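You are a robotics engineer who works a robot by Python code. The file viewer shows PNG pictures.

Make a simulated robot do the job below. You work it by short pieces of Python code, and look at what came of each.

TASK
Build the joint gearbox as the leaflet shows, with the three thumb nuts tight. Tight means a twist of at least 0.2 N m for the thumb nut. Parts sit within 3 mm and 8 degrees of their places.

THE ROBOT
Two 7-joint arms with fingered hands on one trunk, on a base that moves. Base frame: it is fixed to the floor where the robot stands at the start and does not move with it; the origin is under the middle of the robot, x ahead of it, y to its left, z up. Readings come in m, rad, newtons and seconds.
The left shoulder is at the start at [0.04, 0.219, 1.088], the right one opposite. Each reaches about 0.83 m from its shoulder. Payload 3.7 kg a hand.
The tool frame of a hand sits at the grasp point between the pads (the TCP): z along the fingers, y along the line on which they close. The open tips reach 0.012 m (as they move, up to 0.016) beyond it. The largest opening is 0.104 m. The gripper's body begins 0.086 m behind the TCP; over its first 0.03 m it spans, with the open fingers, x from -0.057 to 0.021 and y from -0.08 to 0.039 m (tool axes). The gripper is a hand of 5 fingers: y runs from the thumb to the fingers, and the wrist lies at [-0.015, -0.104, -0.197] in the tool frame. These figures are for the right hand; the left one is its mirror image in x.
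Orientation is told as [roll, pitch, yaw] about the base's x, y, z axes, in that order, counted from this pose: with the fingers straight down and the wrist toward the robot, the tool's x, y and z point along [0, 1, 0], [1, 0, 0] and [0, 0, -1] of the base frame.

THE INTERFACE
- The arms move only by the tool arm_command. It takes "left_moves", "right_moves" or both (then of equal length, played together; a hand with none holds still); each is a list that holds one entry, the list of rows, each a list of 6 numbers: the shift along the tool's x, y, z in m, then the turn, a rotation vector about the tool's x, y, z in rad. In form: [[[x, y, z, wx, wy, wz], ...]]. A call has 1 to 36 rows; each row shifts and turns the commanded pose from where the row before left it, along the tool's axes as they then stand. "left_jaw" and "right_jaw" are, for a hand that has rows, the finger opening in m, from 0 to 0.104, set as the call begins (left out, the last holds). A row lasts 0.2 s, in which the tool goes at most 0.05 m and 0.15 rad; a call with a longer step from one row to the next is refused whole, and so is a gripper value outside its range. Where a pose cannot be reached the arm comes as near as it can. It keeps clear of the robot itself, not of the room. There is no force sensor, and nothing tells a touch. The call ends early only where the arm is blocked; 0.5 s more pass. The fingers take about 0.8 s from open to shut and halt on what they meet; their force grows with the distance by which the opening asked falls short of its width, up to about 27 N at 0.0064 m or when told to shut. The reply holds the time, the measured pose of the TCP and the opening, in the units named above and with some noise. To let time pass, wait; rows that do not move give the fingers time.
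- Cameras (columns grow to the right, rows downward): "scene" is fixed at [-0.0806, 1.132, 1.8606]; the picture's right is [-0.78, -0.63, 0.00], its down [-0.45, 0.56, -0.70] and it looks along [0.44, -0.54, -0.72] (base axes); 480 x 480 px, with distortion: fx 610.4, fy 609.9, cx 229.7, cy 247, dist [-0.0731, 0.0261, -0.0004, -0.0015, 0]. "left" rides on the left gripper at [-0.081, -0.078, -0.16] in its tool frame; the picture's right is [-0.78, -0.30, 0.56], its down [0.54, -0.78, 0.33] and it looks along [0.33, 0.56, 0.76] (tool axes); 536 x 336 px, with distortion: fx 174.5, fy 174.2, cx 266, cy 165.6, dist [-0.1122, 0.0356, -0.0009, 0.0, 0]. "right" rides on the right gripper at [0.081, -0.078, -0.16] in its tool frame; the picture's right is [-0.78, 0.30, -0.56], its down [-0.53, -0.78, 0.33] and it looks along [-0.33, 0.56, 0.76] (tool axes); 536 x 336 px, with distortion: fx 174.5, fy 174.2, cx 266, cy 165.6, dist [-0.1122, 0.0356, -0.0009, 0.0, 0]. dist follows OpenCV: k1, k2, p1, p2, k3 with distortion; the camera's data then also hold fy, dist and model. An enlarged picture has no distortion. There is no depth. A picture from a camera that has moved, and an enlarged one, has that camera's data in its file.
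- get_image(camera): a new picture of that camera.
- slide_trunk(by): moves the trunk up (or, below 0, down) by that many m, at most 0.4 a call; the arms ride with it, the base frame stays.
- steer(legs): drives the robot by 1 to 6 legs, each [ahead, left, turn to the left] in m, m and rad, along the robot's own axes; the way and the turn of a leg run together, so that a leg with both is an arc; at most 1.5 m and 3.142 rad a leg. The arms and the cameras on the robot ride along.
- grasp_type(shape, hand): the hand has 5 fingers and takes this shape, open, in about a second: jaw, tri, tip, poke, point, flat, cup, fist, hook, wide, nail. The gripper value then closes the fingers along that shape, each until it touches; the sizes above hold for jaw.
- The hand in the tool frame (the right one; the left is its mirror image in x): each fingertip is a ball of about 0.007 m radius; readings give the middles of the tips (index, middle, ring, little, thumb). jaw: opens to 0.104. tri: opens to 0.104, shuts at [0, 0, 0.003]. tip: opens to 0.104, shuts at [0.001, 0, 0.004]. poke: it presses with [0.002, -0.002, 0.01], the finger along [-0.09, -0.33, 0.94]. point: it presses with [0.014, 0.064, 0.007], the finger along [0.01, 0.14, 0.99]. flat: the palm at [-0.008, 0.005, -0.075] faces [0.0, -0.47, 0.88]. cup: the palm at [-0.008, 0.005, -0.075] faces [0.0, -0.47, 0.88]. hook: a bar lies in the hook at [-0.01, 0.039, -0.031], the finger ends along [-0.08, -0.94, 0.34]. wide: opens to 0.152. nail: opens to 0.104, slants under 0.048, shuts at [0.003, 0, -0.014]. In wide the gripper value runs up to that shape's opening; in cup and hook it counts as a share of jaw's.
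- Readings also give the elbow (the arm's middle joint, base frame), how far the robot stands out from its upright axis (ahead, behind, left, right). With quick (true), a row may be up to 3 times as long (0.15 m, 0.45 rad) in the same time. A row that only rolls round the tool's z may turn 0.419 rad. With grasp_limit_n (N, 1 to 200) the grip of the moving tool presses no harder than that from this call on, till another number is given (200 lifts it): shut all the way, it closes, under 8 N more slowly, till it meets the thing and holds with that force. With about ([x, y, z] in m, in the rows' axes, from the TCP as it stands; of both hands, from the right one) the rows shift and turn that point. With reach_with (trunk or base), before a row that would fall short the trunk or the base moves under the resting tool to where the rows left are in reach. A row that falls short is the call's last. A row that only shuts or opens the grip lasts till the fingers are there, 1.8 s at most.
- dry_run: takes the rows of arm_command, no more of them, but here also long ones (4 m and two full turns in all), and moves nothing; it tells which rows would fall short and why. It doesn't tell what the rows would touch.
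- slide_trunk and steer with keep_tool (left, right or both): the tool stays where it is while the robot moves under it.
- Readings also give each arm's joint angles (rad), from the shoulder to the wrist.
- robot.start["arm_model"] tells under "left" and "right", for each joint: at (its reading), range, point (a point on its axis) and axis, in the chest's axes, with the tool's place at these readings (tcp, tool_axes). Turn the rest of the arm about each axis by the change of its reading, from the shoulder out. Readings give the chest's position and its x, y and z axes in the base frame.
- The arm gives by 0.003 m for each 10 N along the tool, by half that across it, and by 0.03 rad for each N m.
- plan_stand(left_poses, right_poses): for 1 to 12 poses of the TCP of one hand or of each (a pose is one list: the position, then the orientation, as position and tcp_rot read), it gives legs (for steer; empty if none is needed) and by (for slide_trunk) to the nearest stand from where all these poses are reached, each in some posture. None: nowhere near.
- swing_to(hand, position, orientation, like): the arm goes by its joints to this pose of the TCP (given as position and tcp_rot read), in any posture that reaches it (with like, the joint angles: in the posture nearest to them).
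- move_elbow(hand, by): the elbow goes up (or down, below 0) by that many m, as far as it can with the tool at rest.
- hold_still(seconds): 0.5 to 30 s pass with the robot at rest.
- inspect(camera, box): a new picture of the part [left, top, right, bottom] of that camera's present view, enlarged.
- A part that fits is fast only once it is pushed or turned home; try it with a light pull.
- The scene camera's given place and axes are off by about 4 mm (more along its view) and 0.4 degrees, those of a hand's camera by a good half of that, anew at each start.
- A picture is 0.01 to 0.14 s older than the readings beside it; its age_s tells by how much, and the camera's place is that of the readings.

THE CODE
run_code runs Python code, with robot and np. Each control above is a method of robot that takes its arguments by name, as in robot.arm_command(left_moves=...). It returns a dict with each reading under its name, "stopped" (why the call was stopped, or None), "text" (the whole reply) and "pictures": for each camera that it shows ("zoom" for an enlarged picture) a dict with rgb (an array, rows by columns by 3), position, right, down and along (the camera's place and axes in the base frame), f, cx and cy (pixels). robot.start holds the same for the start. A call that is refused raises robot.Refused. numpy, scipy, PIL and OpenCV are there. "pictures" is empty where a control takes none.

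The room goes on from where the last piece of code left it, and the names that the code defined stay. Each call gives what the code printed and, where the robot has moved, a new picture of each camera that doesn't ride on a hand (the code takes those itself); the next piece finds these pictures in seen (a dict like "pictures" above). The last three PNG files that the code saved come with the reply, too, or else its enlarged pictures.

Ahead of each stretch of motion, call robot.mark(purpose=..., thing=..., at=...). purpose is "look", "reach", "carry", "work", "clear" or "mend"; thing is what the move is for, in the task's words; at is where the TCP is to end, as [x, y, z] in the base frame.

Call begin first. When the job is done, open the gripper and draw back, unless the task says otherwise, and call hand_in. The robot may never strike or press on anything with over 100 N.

Request:
begin()

```text
The code runs in /workdir/runs/start0.
t: 0.0
left_position: [0.3371, 0.3688, 1.1115]
left_tcp_rot: [-0.002, -0.001, 0.0]
left_gripper_width: 0.1039
left_shape: jaw
left_fingertips: [[-0.0055, 0.0575, 0.0026], [0.0114, 0.0587, 0.0041], [0.0281, 0.06, 0.0001], [0.0432, 0.057, -0.0189], [-0.0004, -0.0591, 0.0025]]
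left_joint angles: [0.552, 1.936, 0.093, 2.108, 1.881, -1.381, 0.541]
left_elbow: [-0.0046, 0.5151, 1.195]
right_position: [0.4176, 0.0802, 1.1128]
right_tcp_rot: [0.0, -0.001, -0.002]
right_gripper_width: 0.1036
right_shape: jaw
right_fingertips: [[0.0061, 0.0577, 0.0032], [-0.0114, 0.0587, 0.0041], [-0.028, 0.0588, 0.0005], [-0.043, 0.0567, -0.0186], [0.0004, -0.0595, 0.0024]]
right_joint angles: [2.075, 0.075, -1.365, 1.611, -1.707, 1.77, -1.632]
right_elbow: [0.317, -0.2222, 1.2459]
trunk travel left (down, up): [-0.325, 0.146]
robot x, y, heading: [0.002, -0.0007, 0.003]
stands out: [0.495, 0.387, 0.594, 0.28]
chest position: [0.001, 0.0017, 1.0889]
chest axes: [[1.0, 0.0, -0.0006], [0.0, 1.0, -0.0021], [0.0006, 0.0021, 1.0]]
at 0 s; pictures: scene
```

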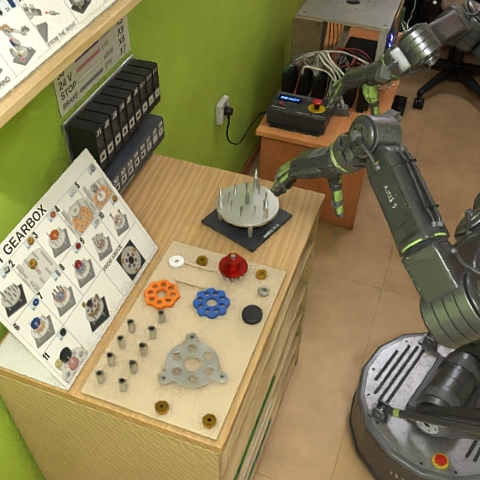

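```python
print(robot.start.keys())
print(robot.start['arm_model'])
from PIL import Image
def save(p,name):
    Image.fromarray(np.asarray(p['rgb']).astype(np.uint8)).save(name)
r=robot.inspect(camera='scene',box=[0,140,170,400])
print(r['text']); p=r['pictures']['zoom']; print({k:v for k,v in p.items() if k!='rgb'}, p['rgb'].shape)
save(p,'a.png')
for c in ['left','right']:
    r=robot.get_image(camera=c); save(r['pictures'][c],c+'.png'); print({k:v for k,v in r['pictures'][c].items() if k!='rgb'})
```

```text
dict_keys(['stopped', 'text', 't', 'left_position', 'left_tcp_rot', 'left_gripper_width', 'left_shape', 'left_fingertips', 'left_joint angles', 'left_elbow', 'right_position', 'right_tcp_rot', 'right_gripper_width', 'right_shape', 'right_fingertips', 'right_joint angles', 'right_elbow', 'trunk travel left (down, up)', 'robot x, y, heading', 'stands out', 'chest position', 'chest axes', 'pictures', 'arm_model'])
{'left': {'at': [0.55205, 1.93627, 0.09233, 2.10888, 1.88216, -1.38108, 0.54192], 'range': [[-1.15192, 2.96706], [-0.40143, 2.56563], [-2.56563, 2.56563], [0.03491, 2.51327], [-2.86234, 2.86234], [-2.00713, 2.00713], [-3.00197, 3.00197]], 'point': [[0.0393, 0.1483, 0.0009], [0.0393, 0.2168, 0.0011], [0.0215, 0.3056, 0.0302], [-0.0041, 0.5122, 0.1101], [0.0745, 0.4803, 0.1547], [0.2308, 0.3792, 0.2253], [0.2639, 0.3793, 0.1814]], 'axis': [[0.0, -1.0, -0.0021], [0.8512, -0.0011, 0.5249], [0.1876, -0.9333, -0.3062], [0.5666, 0.3574, -0.7424], [-0.7851, 0.5077, -0.3547], [-0.4117, -0.8557, -0.3136], [-0.6024, -0.0026, 0.7982]], 'slides': [False, False, False, False, False, False, False], 'tcp': [0.3354, 0.3648, 0.0281], 'tool_axes': [[0.0001, 1.0, 0.0033], [1.0, -0.0001, 0.0007], [0.0007, 0.0033, -1.0]]}, 'right': {'at': [2.0745, 0.07522, -1.3645, 1.61094, -1.70711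, 1.76889, -1.63258], 'range': [[-1.15192, 2.96706], [-0.40143, 2.56563], [-2.56563, 2.56563], [0.03491, 2.51327], [-2.86234, 2.86234], [-2.00713, 2.00713], [-3.00197, 3.00197]], 'point': [[0.0393, -0.153, 0.0003], [0.0393, -0.2215, 0.0001], [0.1224, -0.2287, 0.046], [0.3156, -0.2261, 0.1572], [0.3265, -0.1352, 0.1855], [0.3126, 0.0595, 0.2248], [0.3458, 0.0596, 0.1809]], 'axis': [[0.0, -1.0, -0.0021], [0.4831, 0.0019, -0.8755], [0.8731, -0.0761, 0.4816], [-0.4864, -0.206, 0.8491], [-0.0696, 0.9778, 0.1974], [-0.7968, 0.0646, -0.6007], [0.6021, 0.0027, -0.7984]], 'slides': [False, False, False, False, False, False, False], 'tcp': [0.4172, 0.0751, 0.0277], 'tool_axes': [[0.0006, 1.0, 0.0038], [1.0, -0.0006, 0.0004], [0.0004, 0.0038, -1.0]]}}
1.82 times; it has an f, cx and cy of its own
{'position': array([-0.0806,  1.132 ,  1.8606]), 'right': array([-0.7791, -0.6269,  0.    ]), 'down': array([-0.4497,  0.5589, -0.6968]), 'along': array([ 0.4368, -0.5429, -0.7173]), 'f': 1112.1, 'cx': 469.4, 'cy': 197.1, 'age_s': 0.112} (480, 480, 3)
{'position': array([0.2584, 0.2889, 1.2719]), 'right': array([-0.2967, -0.7767, -0.5557]), 'down': array([-0.7771,  0.5345, -0.3324]), 'along': array([ 0.5551,  0.3331, -0.7621]), 'f': 174.5, 'cx': 266.0, 'cy': 165.6, 'fy': 174.2, 'dist': array([-0.1122,  0.0356, -0.0009,  0.    ,  0.    ]), 'model': 'radial', 'age_s': 0.105}
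{'position': array([0.3407, 0.1609, 1.2741]), 'right': array([ 0.2973, -0.7758,  0.5565]), 'down': array([-0.7774, -0.5351, -0.3306]), 'along': array([ 0.5543, -0.3343, -0.7622]), 'f': 174.5, 'cx': 266.0, 'cy': 165.6, 'fy': 174.2, 'dist': array([-0.1122,  0.0356, -0.0009,  0.    ,  0.    ]), 'model': 'radial', 'age_s': 0.1}
at 0 s; pictures: a.png, left.png, right.png
```

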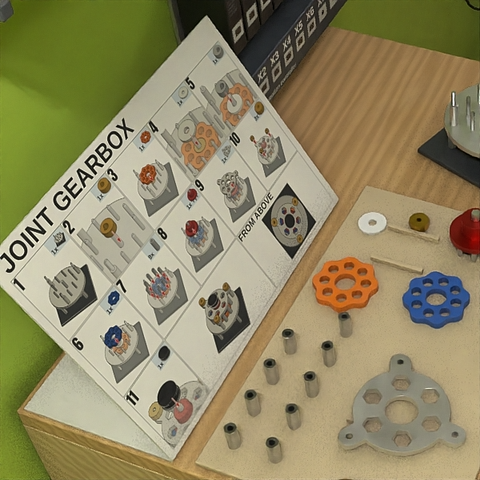

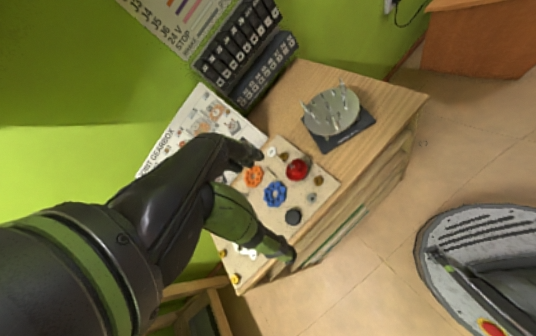

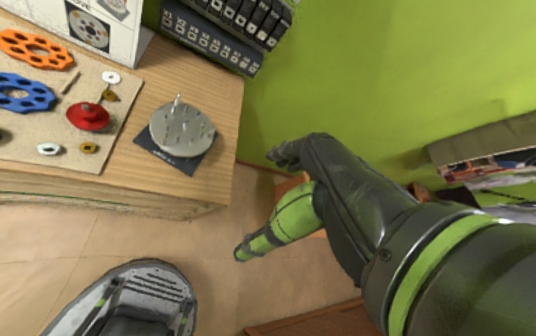

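```python
import cv2
def zoom(cam,box,name=None):
    r=robot.inspect(camera=cam,box=[int(b) for b in box]); p=r['pictures']['zoom']
    if name: save(p,name)
    return p
Z={}
for i,(x,y) in enumerate([(-5,260),(25,210),(60,160),(0,315),(45,280),(80,220),(30,330)]):
    x=max(x,0)
    Z[i]=zoom('scene',[x,y,x+80,y+80])
def ray(p,u,v):
    if 'dist' in p and p['dist'] is not None:
        K=np.array([[p['f'],0,p['cx']],[0,p.get('fy',p['f']),p['cy']],[0,0,1]])
        xy=cv2.undistortPoints(np.array([[[u,v]]],float),K,np.array(p['dist'],float))[0,0]
    else: xy=np.array([(u-p['cx'])/p['f'],(v-p['cy'])/p['f']])
    d=p['right']*xy[0]+p['down']*xy[1]+p['along']
    return np.array(p['position']),d/np.linalg.norm(d)
def proj(p,X):
    X=np.asarray(X,float); d=X-p['position']; c=np.stack([d@p['right'],d@p['down'],d@p['along']],-1)
    x=c[...,0]/c[...,2]; y=c[...,1]/c[...,2]
    if 'dist' in p and p['dist'] is not None:
        k1,k2,p1,p2,k3=p['dist']; r2=x*x+y*y; f=1+k1*r2+k2*r2*r2+k3*r2**3
        x,y=x*f+2*p1*x*y+p2*(r2+2*x*x), y*f+p1*(r2+2*y*y)+2*p2*x*y
    return np.stack([p['f']*x+p['cx'],p.get('fy',p['f'])*y+p['cy']],-1)
def onz(p,u,v,z):
    o,d=ray(p,u,v); return o+d*(z-o[2])/d[2]
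def tri(obs):
    A=np.zeros((3,3));b=np.zeros(3);rs=[]
    for p,u,v in obs:
        o,d=ray(p,u,v); M=np.eye(3)-np.outer(d,d); A+=M; b+=M@o; rs.append((o,d,M))
    X=np.linalg.solve(A,b); return X,[round(float(np.linalg.norm(M@(X-o))),4) for o,d,M in rs]
S0=robot.get_image(camera='scene')['pictures']['scene']
L0=robot.get_image(camera='left')['pictures']['left']
R0=robot.get_image(camera='right')['pictures']['right']
for i in range(3): save(Z[i],f'z{i}.png')
print(Z[0]['rgb'].shape)
```

```text
(480, 480, 3)
at 0 s; pictures: z0.png, z1.png, z2.png
```

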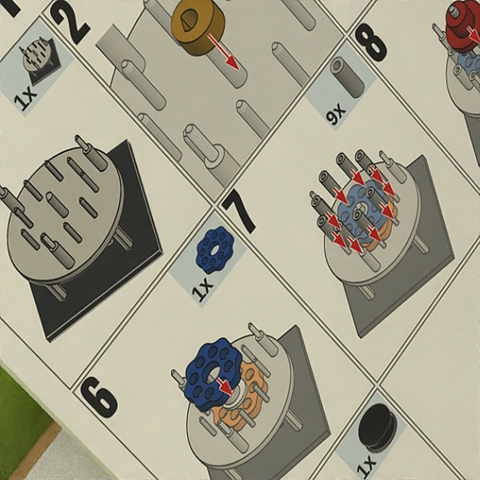

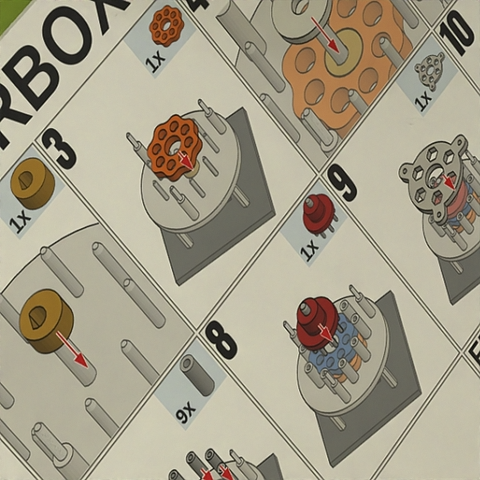

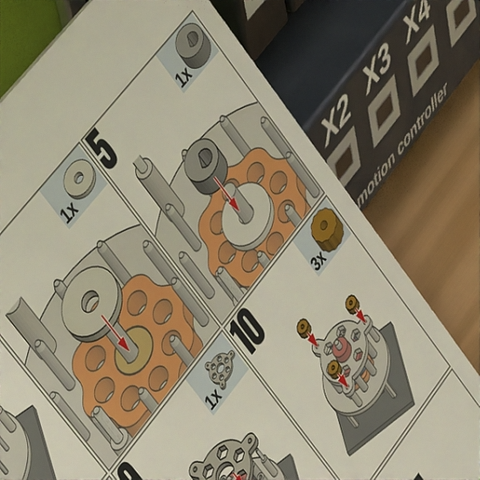

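```python
def mosaic(cam,box,step=72,size=80):
    x0,y0,x1,y1=box; tiles=[]
    W,H=(480,480) if cam=='scene' else (536,336)
    for y in range(y0,y1,step):
        for x in range(x0,x1,step):
            xx=min(x,W-size); yy=min(y,H-size)
            tiles.append(zoom(cam,[xx,yy,xx+size,yy+size]))
    return tiles
def render(tiles,P):
    out=np.zeros(P.shape[:2]+(3,)); wt=np.zeros(P.shape[:2])
    for p in tiles:
        uv=proj(p,P).astype(np.float32); h,w=p['rgb'].shape[:2]
        ww=np.clip(np.minimum(np.minimum(uv[...,0],w-1-uv[...,0]),np.minimum(uv[...,1],h-1-uv[...,1])),0,30)
        im=cv2.remap(np.asarray(p['rgb']).astype(np.float32),uv[...,0],uv[...,1],cv2.INTER_CUBIC)
        out+=im*ww[...,None]; wt+=ww
    return np.clip(out/np.maximum(wt,1e-6)[...,None],0,255).astype(np.uint8)
T0=mosaic('scene',[0,140,320,450])
print(len(T0),{k:v for k,v in T0[0].items() if k!='rgb'})
# leaflet corners
print(tri([(S0,88,148),(L0,200,82)]))
print(tri([(S0,158,248),(L0,268,139),(R0,134,69)]))
print(tri([(S0,176,261),(L0,272,152),(R0,111,78)]))
print(tri([(S0,263,291),(L0,312,198),(R0,48,149)]))
print(tri([(S0,261,274),(L0,319,181),(R0,88,148)]))
print(tri([(S0,324,196),(L0,429,95),(R0,229,204)]))
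```

```text
25 {'position': array([-0.0806,  1.132 ,  1.8606]), 'right': array([-0.7791, -0.6269,  0.    ]), 'down': array([-0.4497,  0.5589, -0.6968]), 'along': array([ 0.4368, -0.5429, -0.7173]), 'f': 3582.6, 'cx': 1361.7, 'cy': 637.2, 'age_s': 0.112}
(array([0.82963506, 0.48999344, 1.06739626]), [0.0009, 0.0009])
(array([0.69392383, 0.44541927, 0.80733286]), [0.0009, 0.0012, 0.0019])
(array([0.62690769, 0.45224123, 0.81188102]), [0.0007, 0.0022, 0.0019])
(array([0.41241403, 0.39891878, 0.81437722]), [0.0013, 0.0036, 0.0029])
(array([0.44674762, 0.36003601, 0.81271384]), [0.0012, 0.0032, 0.0025])
(array([0.49914999, 0.01173144, 0.7896507 ]), [0.0044, 0.0053, 0.0042])
at 0 s; pictures: 037_zoom.png, 038_zoom.png, 039_zoom.png
```

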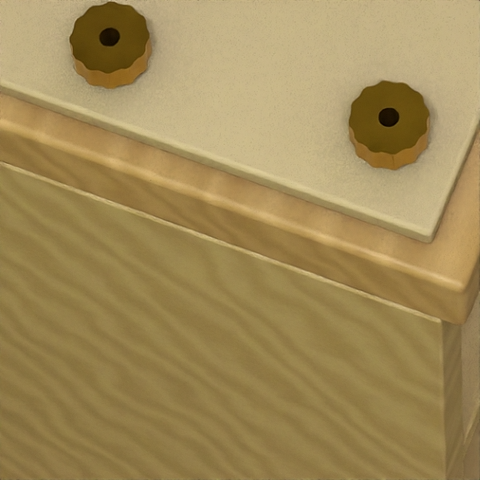

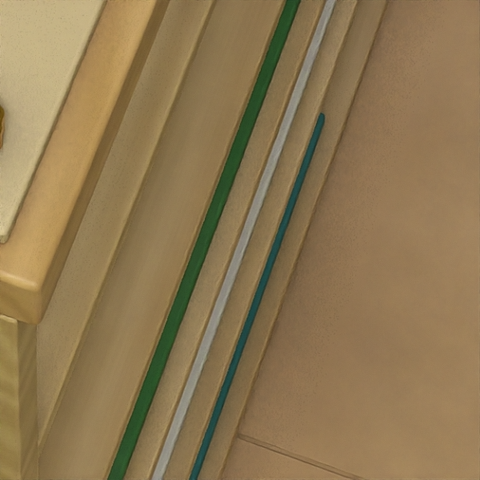

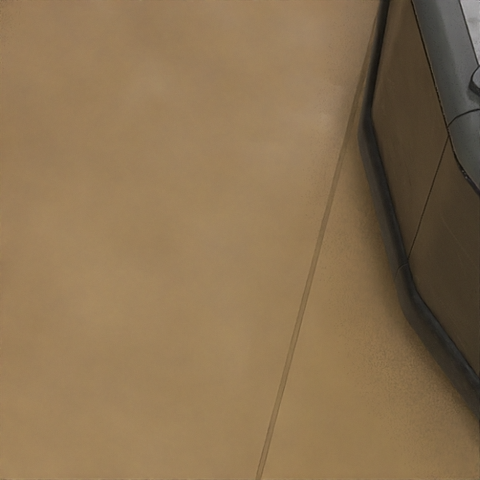

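```python
A=np.array([0.8296,0.490,1.0674]);B=np.array([0.6939,0.4454,0.8073]);C=onz(S0,68,388,0.8073)
print(C,np.linalg.norm(C-B),np.linalg.norm(A-B),(A-B)@(C-B))
def quad(O,U,V,w,h):
    a,b=np.meshgrid(np.linspace(0,1,w),np.linspace(0,1,h)); return O+a[...,None]*U+b[...,None]*V
im=render(T0,quad(A+(C-B)*1.02,(B-C)*1.04,(B-A)*1.02,1800,1300))
Image.fromarray(im[:,:950]).save('l1.png');Image.fromarray(im[:,850:]).save('l2.png')
def top(tiles,xc,yc,z,sx,sy,res):
    # image up = +x, left=+y
    return render(tiles,quad(np.array([xc+sx/2,yc+sy/2,z]),np.array([0,-sy,0]),np.array([-sx,0,0]),int(sy/res),int(sx/res)))
Image.fromarray(top(T0,0.53,0.45,0.81,0.6,0.8,0.0006)).save('top.png')
```

```text
[0.56580408 0.83832998 0.8073    ] 0.4132826321772793 0.29674173956489497 0.00014206087866331754
at 0 s; pictures: l1.png, l2.png, top.png
```

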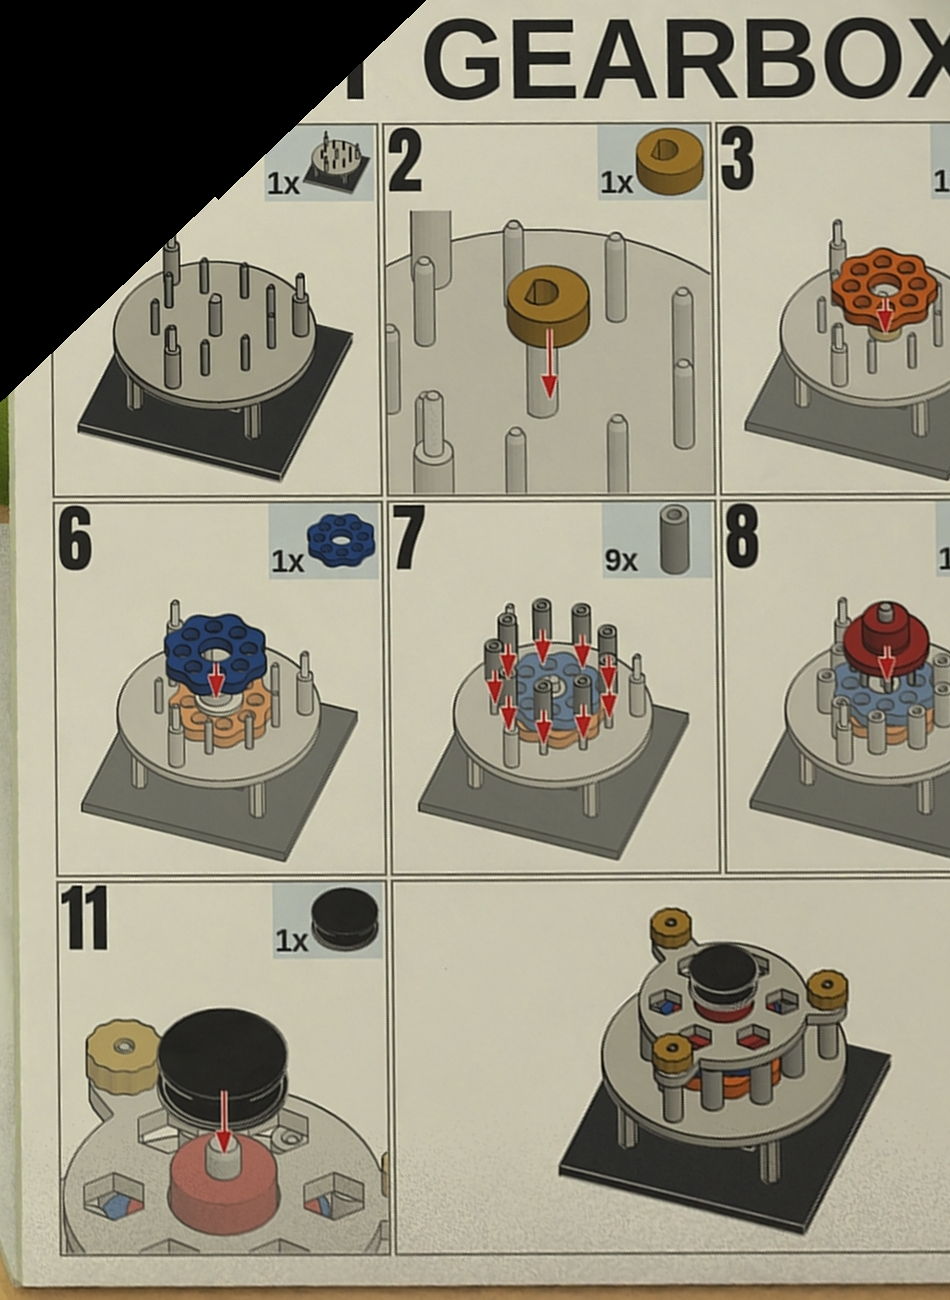

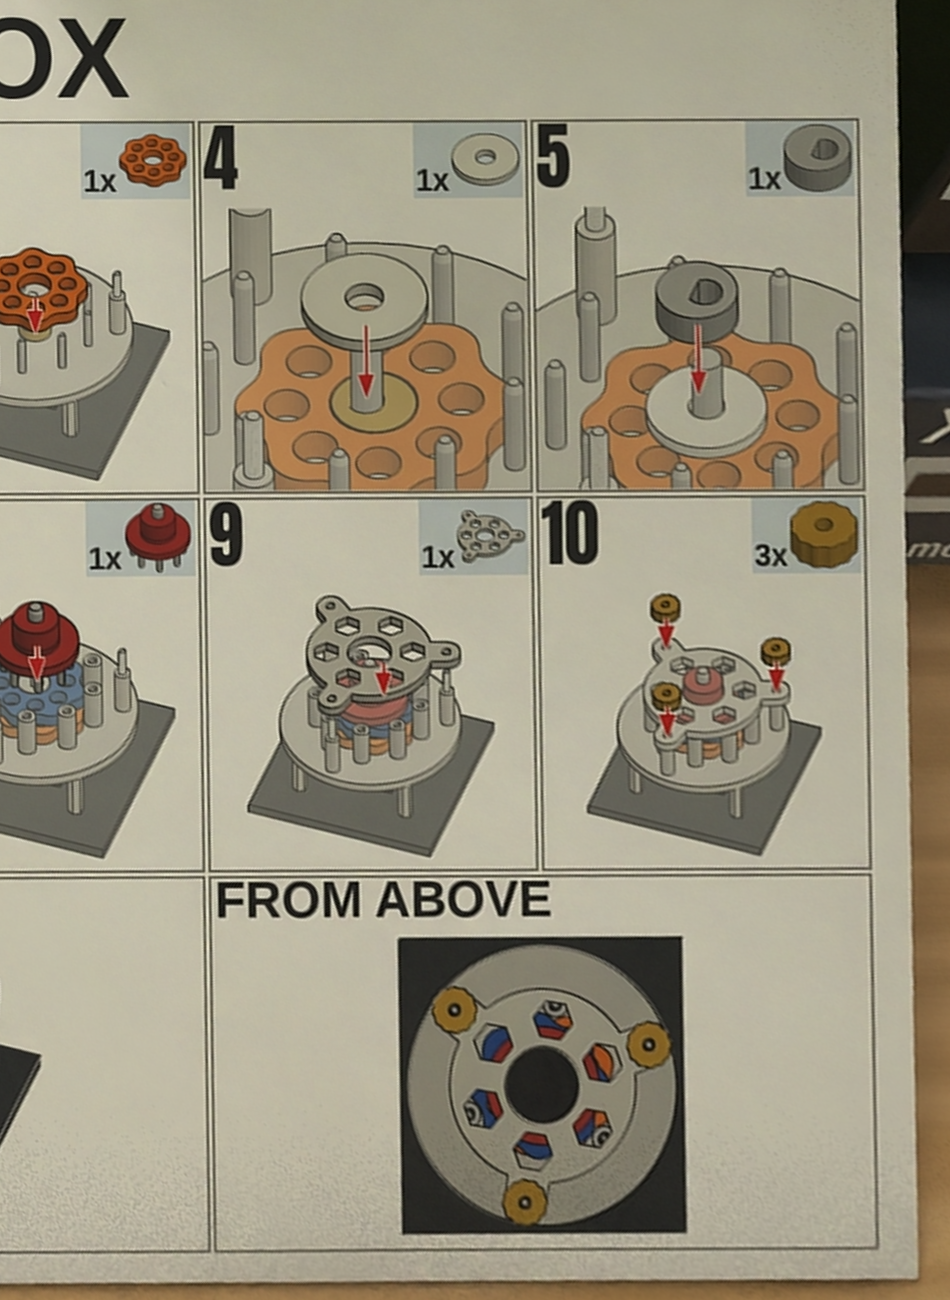

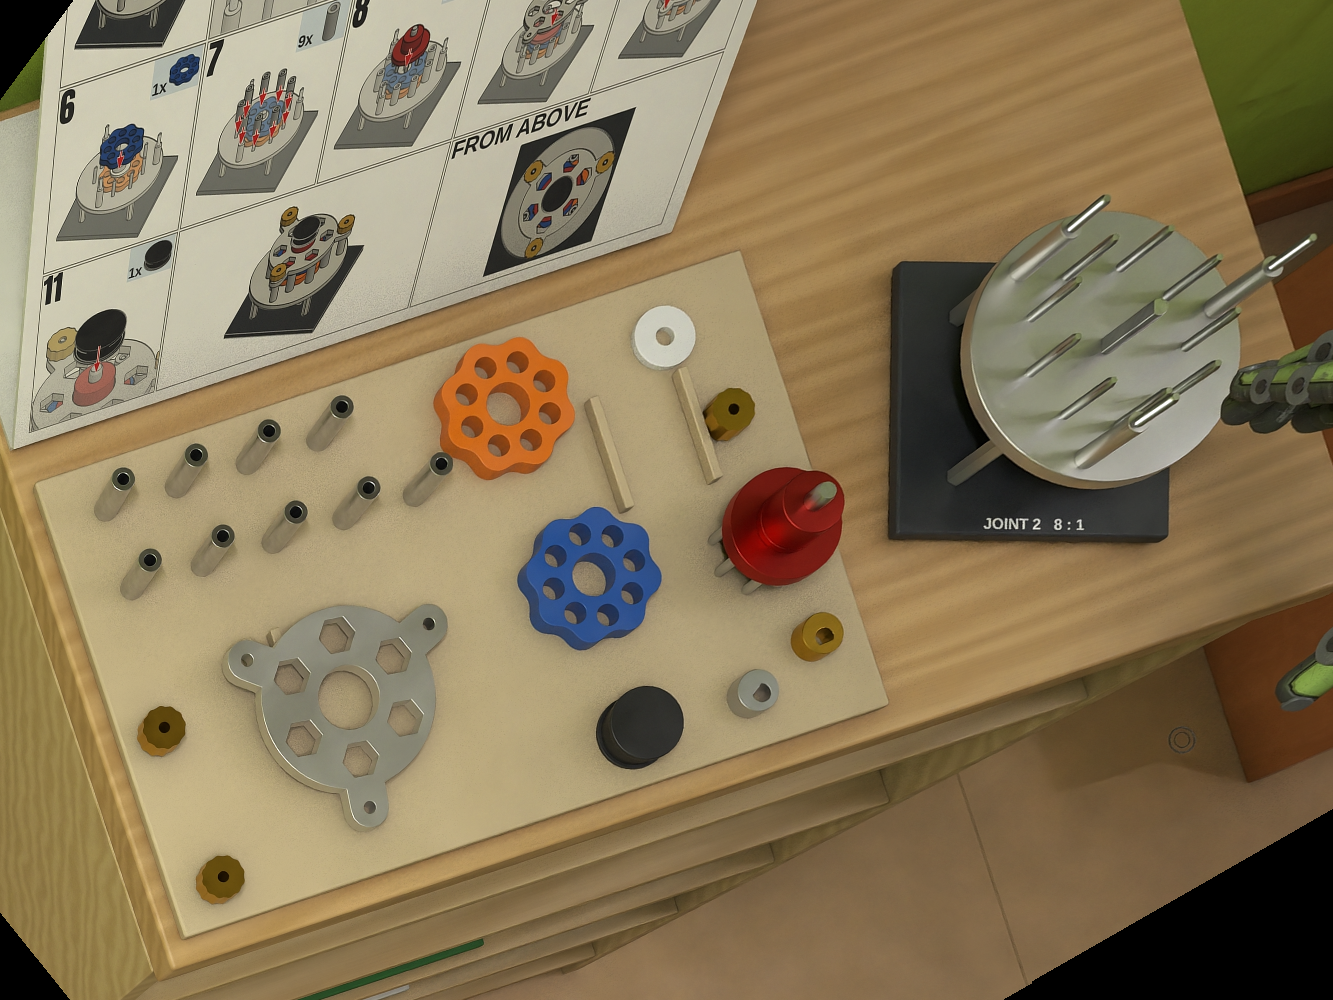

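```python
def big(p,name,s=2):
    Image.fromarray(cv2.resize(np.asarray(p['rgb']).astype(np.uint8),None,fx=s,fy=s,interpolation=cv2.INTER_CUBIC)).save(name)
Zb=zoom('scene',[208,165,288,245]);big(Zb,'a.png')
Zc=zoom('scene',[205,245,285,325]);big(Zc,'b.png')
Zd=zoom('scene',[140,245,220,325]);big(Zd,'c.png')
```

```text
at 0 s; pictures: a.png, b.png, c.png
```

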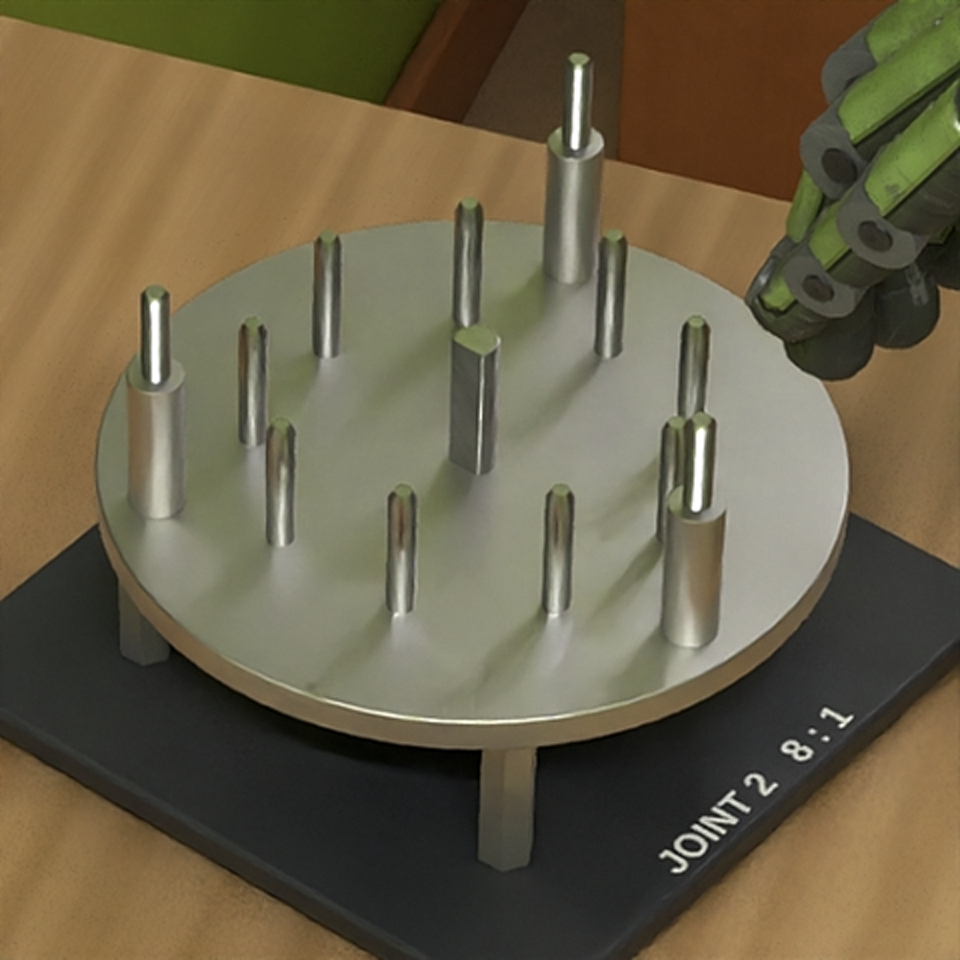

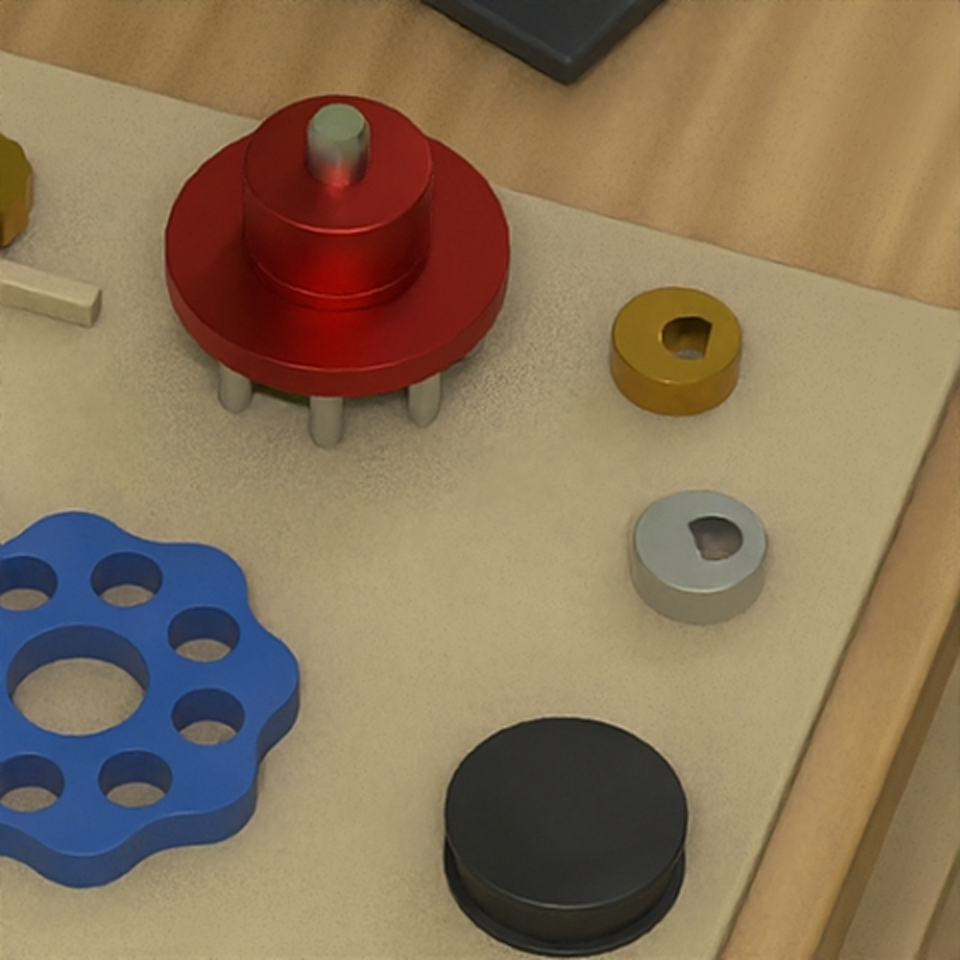

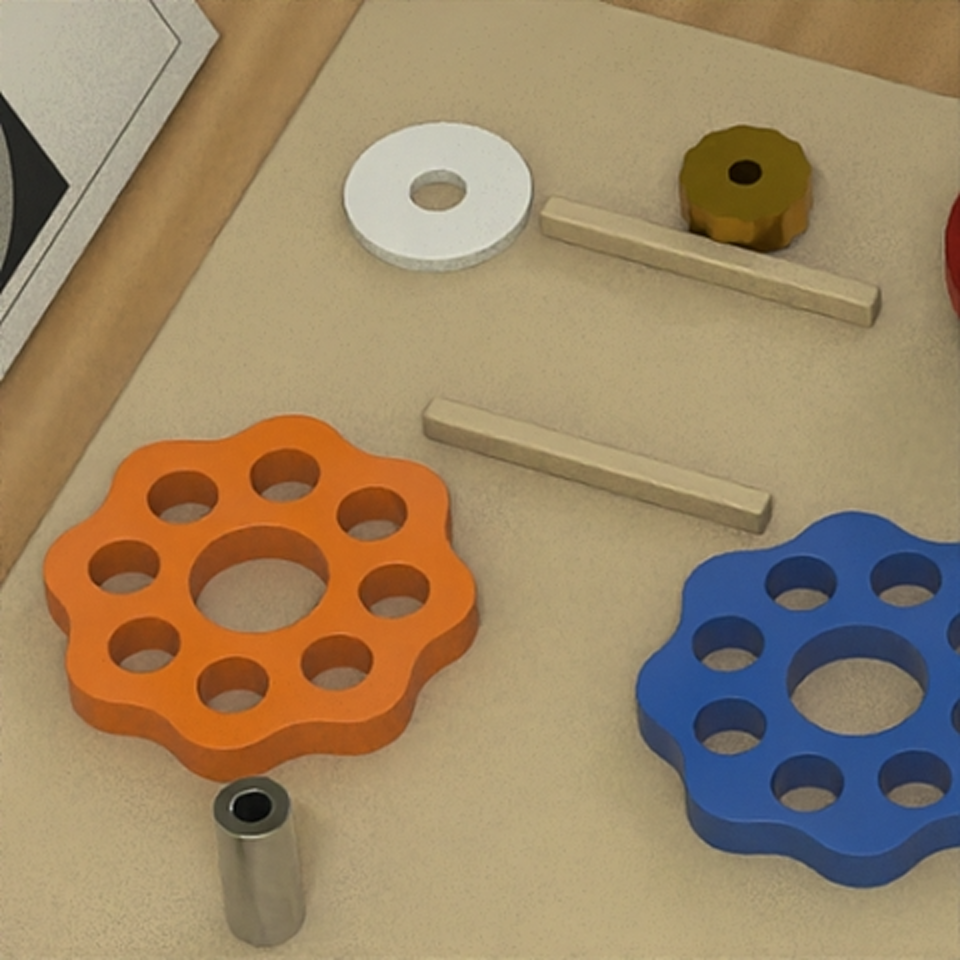

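```python
Ze=zoom('scene',[152,322,232,402]);big(Ze,'a.png')
Zf=zoom('scene',[88,305,178,395]);big(Zf,'b.png')
Zr=zoom('right',[130,80,230,180]);big(Zr,'c.png'); print(Zr['rgb'].shape,Zr['f'])
```

```text
(332, 536, 3) 535.5
at 0 s; pictures: a.png, b.png, c.png
```

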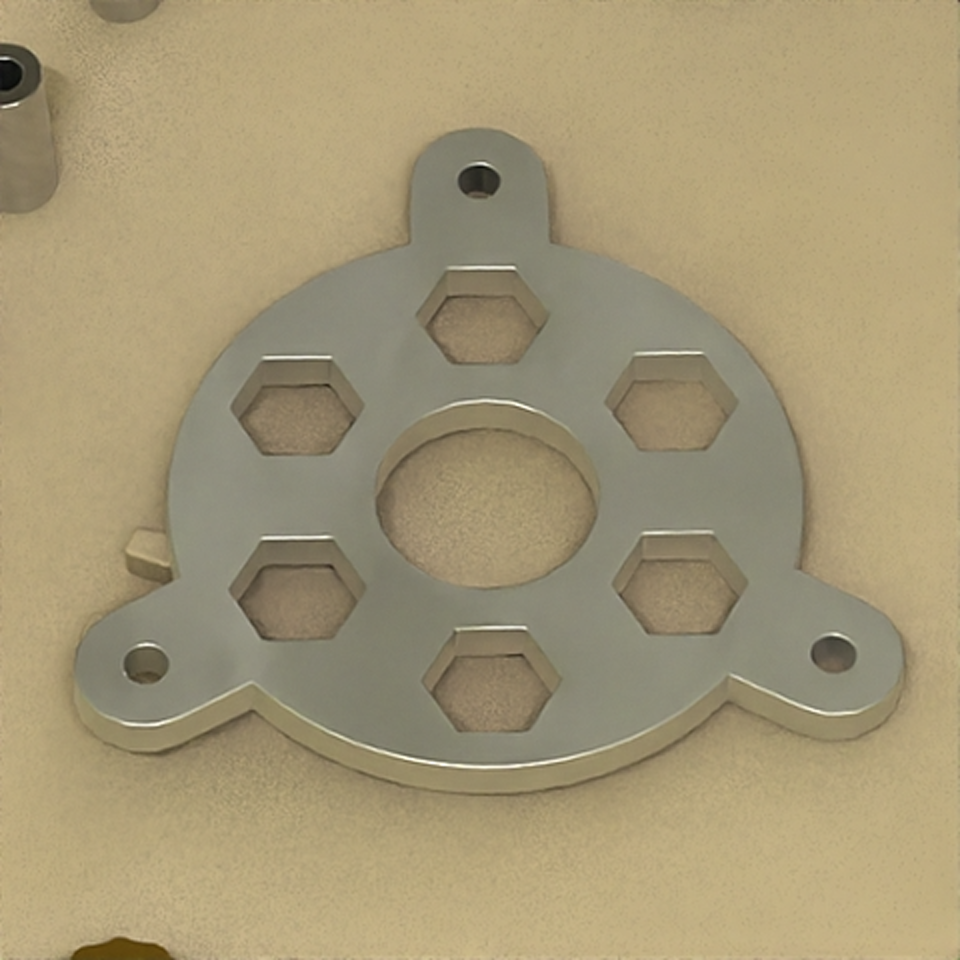

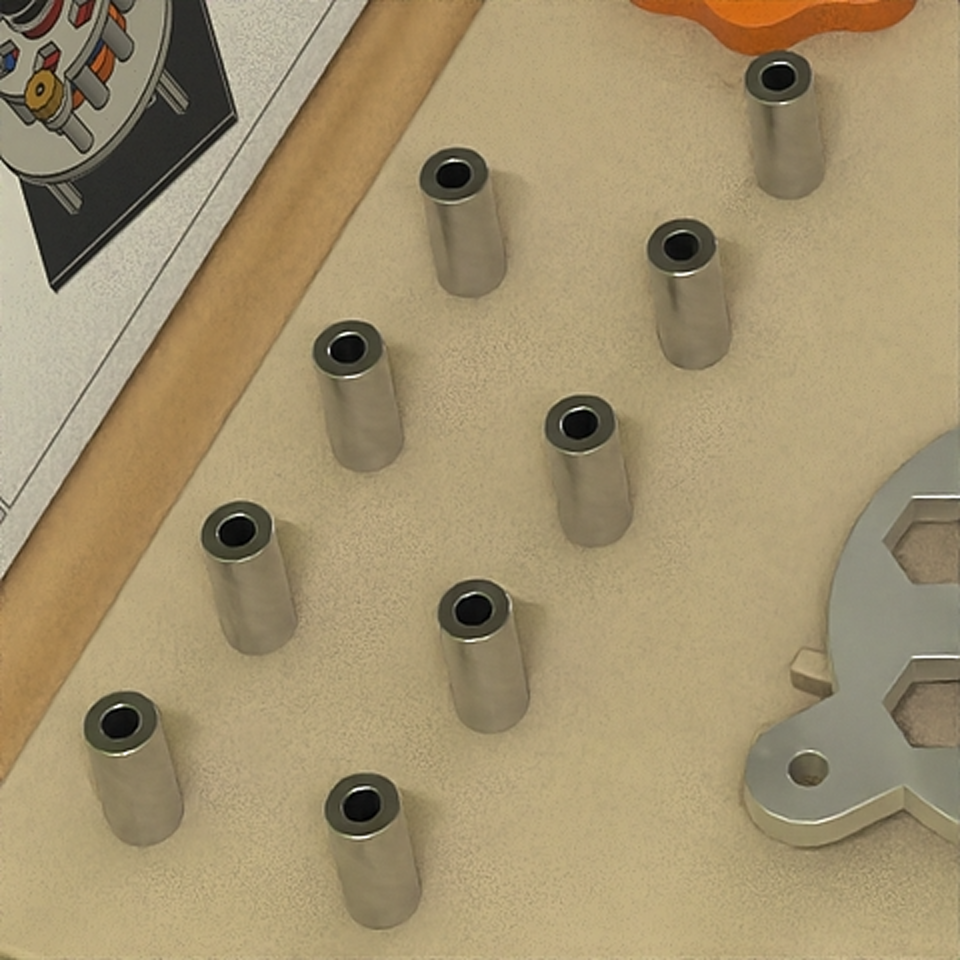

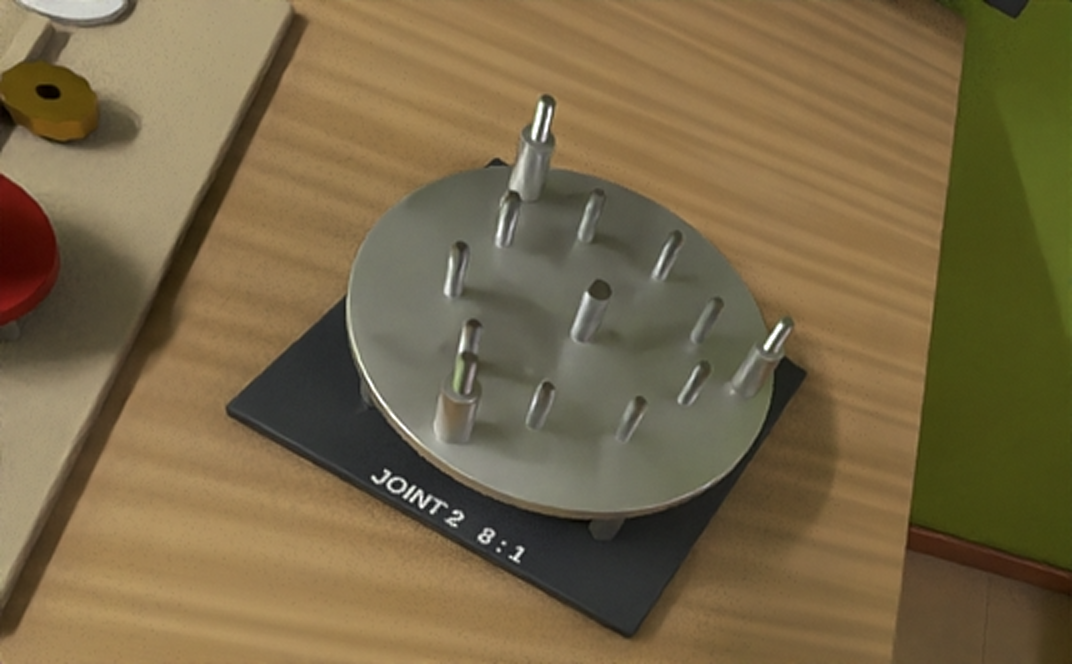

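```python
Zr2=zoom('right',[20,60,130,170]);big(Zr2,'a.png')
Zl=zoom('left',[295,75,380,160]);big(Zl,'b.png')
Zl2=zoom('left',[240,140,330,230]);big(Zl2,'c.png')
```

```text
at 0 s; pictures: a.png, b.png, c.png
```

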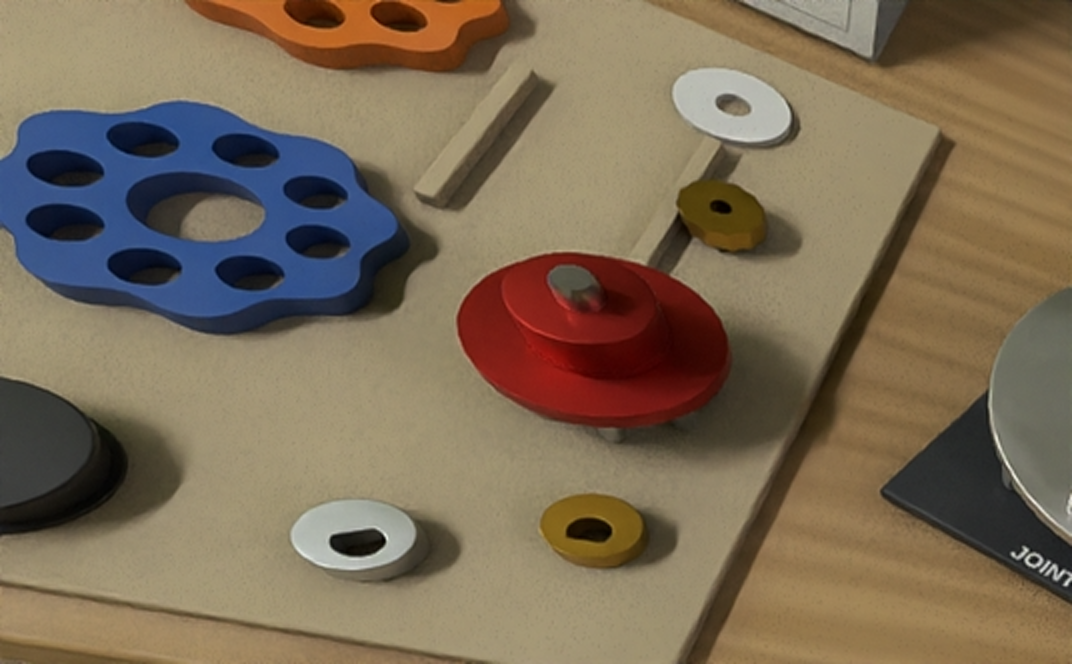

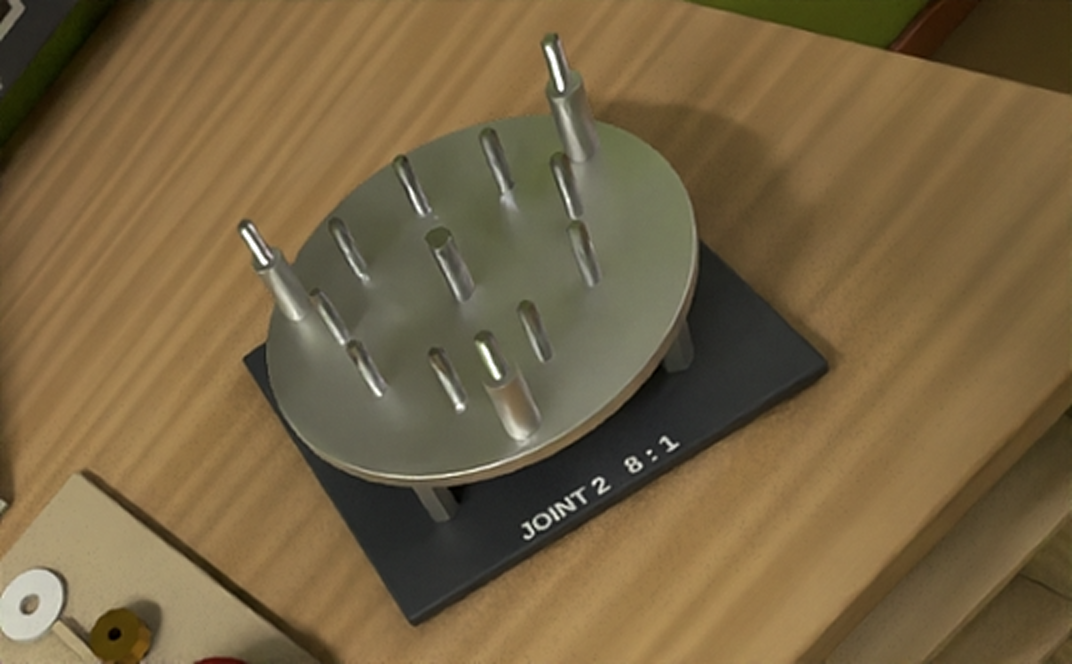

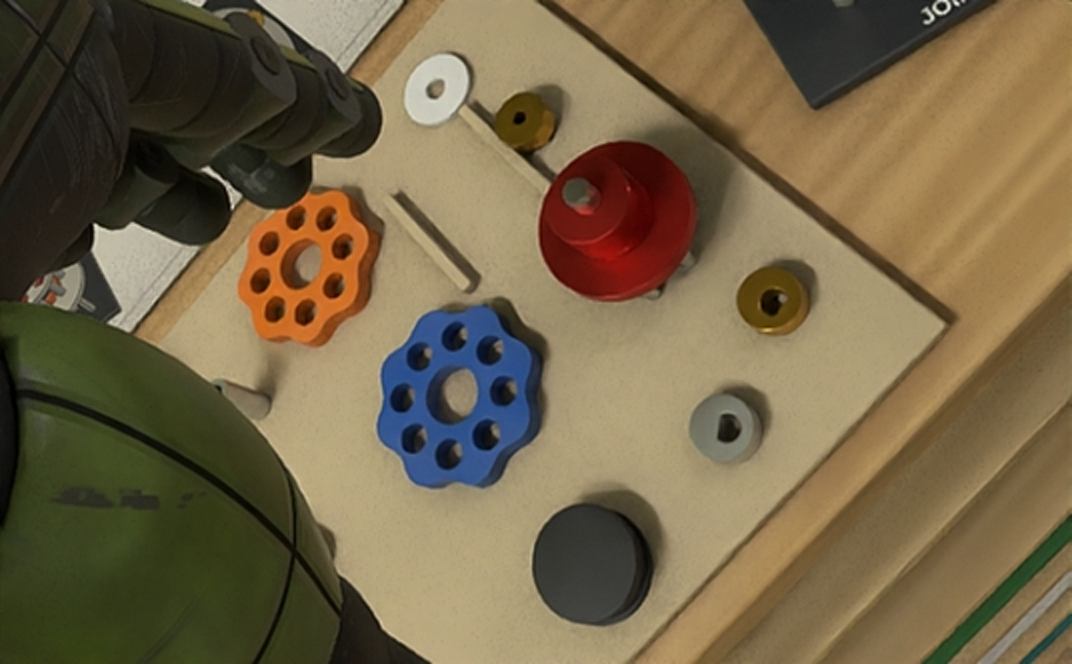

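```python
from scipy.optimize import least_squares
from scipy.spatial.transform import Rotation as Rot
def o2(p,u,v): return (p,(u+0.5)/2-0.5,(v+0.5)/2-0.5)
pts={
'A':[o2(Zb,579,60),o2(Zr,786,322),o2(Zl,552,39)],
'B':[o2(Zb,154,292),o2(Zr,546,101),o2(Zl,245,224)],
'C':[o2(Zb,701,420),o2(Zr,466,357),o2(Zl,483,337)],
'p0':[o2(Zb,252,323),o2(Zr,598,195),o2(Zl,337,222)],
'p1':[o2(Zb,327,237),o2(Zr,675,235),o2(Zl,401,160)],
'p2':[o2(Zb,468,205),o2(Zr,716,302),o2(Zl,488,132)],
'p3':[o2(Zb,613,236),o2(Zr,703,367),o2(Zl,560,157)],
'p4':[o2(Zb,695,322),o2(Zr,639,401),o2(Zl,578,224)],
'p5':[o2(Zb,675,423),o2(Zr,547,386),o2(Zl,526,305)],
'p6':[o2(Zb,560,490),o2(Zr,471,325),o2(Zl,437,352)],
'p7':[o2(Zb,402,491),o2(Zr,458,247),o2(Zl,355,345)],
'p8':[o2(Zb,280,424),o2(Zr,510,196),o2(Zl,317,292)],
'shaft':[o2(Zb,476,340),o2(Zr,599,289),o2(Zl,438,237)],
'hubtop':[o2(Zc,338,123),o2(Zr2,571,279),o2(Zl2,577,191)],
'brass':[o2(Zc,676,335),o2(Zr2,591,521),o2(Zl2,768,297)],
'steel':[o2(Zc,699,540),o2(Zr2,354,534),o2(Zl2,721,427)],
'knob':[o2(Zc,566,812),o2(Zl2,587,564)],
'washer':[o2(Zd,438,190),o2(Zr2,732,104),o2(Zl2,435,88)],
'nut0':[o2(Zd,744,172),o2(Zr2,720,206),o2(Zl2,518,118)],
'blue':[o2(Zd,857,680),o2(Zr2,196,206),o2(Zl2,453,395)],
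'orange':[o2(Zd,258,579),o2(Zl2,302,264)],
'traycorner':[o2(Zr2,940,128),o2(Zl,78,472)],
'platecorner':[o2(Zc,567,66),o2(Zr2,882,490),o2(Zl2,813,100)],
}
for k,o in pts.items():
    X,r=tri(o); print(k,X.round(4),r)
```

```text
A [0.6127 0.166  0.915 ] [0.0023, 0.002, 0.0027]
B [0.6337 0.2782 0.915 ] [0.0018, 0.0017, 0.0025]
C [0.5269 0.2401 0.914 ] [0.0017, 0.0016, 0.0023]
p0 [0.631  0.2503 0.8895] [0.0015, 0.0019, 0.0026]
p1 [0.6358 0.2199 0.8902] [0.0018, 0.0021, 0.0027]
p2 [0.6204 0.1926 0.8895] [0.0022, 0.002, 0.0028]
p3 [0.5908 0.1819 0.8893] [0.0018, 0.0019, 0.0026]
p4 [0.5621 0.1926 0.8889] [0.0021, 0.0021, 0.0029]
p5 [0.5469 0.2201 0.8886] [0.0019, 0.0019, 0.0024]
p6 [0.5518 0.2511 0.8891] [0.0015, 0.0018, 0.0026]
p7 [0.5759 0.2713 0.8894] [0.0016, 0.0019, 0.0027]
p8 [0.6069 0.2712 0.89  ] [0.0017, 0.0019, 0.003]
shaft [0.5918 0.2276 0.8919] [0.0024, 0.0021, 0.0026]
hubtop [0.5011 0.3964 0.8695] [0.0007, 0.0015, 0.0018]
brass [0.4471 0.3611 0.8178] [0.0011, 0.0018, 0.0019]
steel [0.4122 0.3993 0.8173] [0.0004, 0.0011, 0.0013]
knob [0.3906 0.4679 0.8199] [0.0009, 0.0009]
washer [0.6265 0.4523 0.814 ] [0.0011, 0.0016, 0.0021]
nut0 [0.577  0.4179 0.8237] [0.001, 0.0013, 0.0018]
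blue [0.4802 0.4982 0.8183] [0.0005, 0.0014, 0.0016]
orange [0.5834 0.549  0.8168] [0.0001, 0.0001]
traycorner [0.6719 0.399  0.8215] [0.0015, 0.0015]
platecorner [0.5123 0.3096 0.8088] [0.0018, 0.0021, 0.003]
at 0 s; pictures: none, as the robot has not moved
```

```python
rs=[robot.get_image(camera='left') for _ in range(6)]
print(rs[0]['text']); print(rs[0].keys())
for r in rs: print(r['pictures']['left']['position'],r['pictures']['left']['along'])
AM=robot.start['arm_model']
def fk(hand,q):
    m=AM[hand]; R=np.eye(3); t=np.zeros(3); pts_=[];ax=[]
    for i in range(7):
        p=np.array(m['point'][i]); a=np.array(m['axis'][i]); a=a/np.linalg.norm(a)
        pts_.append(R@p+t); ax.append(R@a)
        Ri=Rot.from_rotvec(a*(q[i]-m['at'][i])).as_matrix()
        t=t+R@(p-Ri@p); R=R@Ri
    return R@np.array(m['tcp'])+t, R@np.array(m['tool_axes']).T, np.array(pts_), np.array(ax)
R_DOWN=np.array([[0,1,0],[1,0,0],[0,0,-1.]]).T
def rpy2R(rpy): return Rot.from_euler('xyz',rpy).as_matrix()@R_DOWN
def R2rpy(R): return Rot.from_matrix(R@R_DOWN.T).as_euler('xyz')
def ik(hand,p,R,q0,it=60):
    lo,hi=np.array(AM[hand]['range']).T; q=np.array(q0,float); mid=(lo+hi)/2
    for k in range(it):
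        t,Rt,P,A_=fk(hand,q)
        e=np.r_[p-t,0.3*Rot.from_matrix(R@Rt.T).as_rotvec()]
        J=np.vstack([np.cross(A_,t-P).T,0.3*A_.T])
        Jp=J.T@np.linalg.inv(J@J.T+1e-4*np.eye(6))
        g=-((q-mid)/((hi-lo)/2))**5
        dq=Jp@e+(np.eye(7)-Jp@J)@g*(0.2 if k<it-10 else 0)
        dq*=min(1,0.3/max(1e-9,np.abs(dq).max()))
        q=np.clip(q+dq,lo+0.03,hi-0.03)
        if k>8 and np.linalg.norm(e)<2e-4: break
    t,Rt,P,A_=fk(hand,q)
    return q,np.linalg.norm(np.r_[p-t,0.3*Rot.from_matrix(R@Rt.T).as_rotvec()]),P
def yawrange(hand,X,stand,zc=1.089):
    x,y,h=stand; Rb=Rot.from_euler('z',h).as_matrix(); p=Rb.T@(np.array(X)-[x,y,zc])
    out=[]
    q,e,_=ik(hand,p,rpy2R([0,0,0]),AM[hand]['at'])
    for sgn in(-1,1):
        qq=q; last=None
        for a in range(0,200,10):
            qq,e,_=ik(hand,p,rpy2R([0,0,np.radians(a*sgn)]),qq,30)
            if e<1e-3: last=a*sgn
            elif last is not None: break
        out.append(None if last is None else int(last+np.degrees(h)))
    return out
tg={'gear':[0.592,0.228,0.89],'brass':[0.447,0.361,0.815],'washer':[0.6265,0.452,0.812],'orange':[0.583,0.549,0.815],'rollfar':[0.52,0.79,0.83],'nutfar':[0.30,0.72,0.815]}
for st,zc in [((0,0,0),1.089),((0.06,0.13,0.31),1.089),((0.06,0.13,0.31),1.0),((0.1,0.05,0.31),1.089)]:
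    print(st,zc,{k:yawrange('left',v,st,zc) for k,v in tg.items()})
```

```text
taken
dict_keys(['stopped', 'text', 'taken', 'pictures'])
[0.2584 0.2889 1.2719] [ 0.5551  0.3331 -0.7621]
[0.2584 0.2889 1.2719] [ 0.5551  0.3331 -0.7621]
[0.2584 0.2889 1.2719] [ 0.5551  0.3331 -0.7621]
[0.2584 0.2889 1.2719] [ 0.5551  0.3331 -0.7621]
[0.2584 0.2889 1.2719] [ 0.5551  0.3331 -0.7621]
[0.2584 0.2889 1.2719] [ 0.5551  0.3331 -0.7621]
(0, 0, 0) 1.089 {'gear': [-30, 10], 'brass': [-190, 130], 'washer': [None, None], 'orange': [-20, 100], 'rollfar': [None, None], 'nutfar': [-30, 170]}
(0.06, 0.13, 0.31) 1.089 {'gear': [None, None], 'brass': [-32, None], 'washer': [None, None], 'orange': [None, None], 'rollfar': [None, None], 'nutfar': [-152, 167]}
(0.06, 0.13, 0.31) 1.0 {'gear': [None, None], 'brass': [-72, None], 'washer': [None, None], 'orange': [-2, 17], 'rollfar': [None, 67], 'nutfar': [-92, 107]}
(0.1, 0.05, 0.31) 1.089 {'gear': [None, None], 'brass': [-92, 37], 'washer': [None, None], 'orange': [None, None], 'rollfar': [None, None], 'nutfar': [-82, 197]}
at 0 s; pictures: none, as the robot has not moved
```

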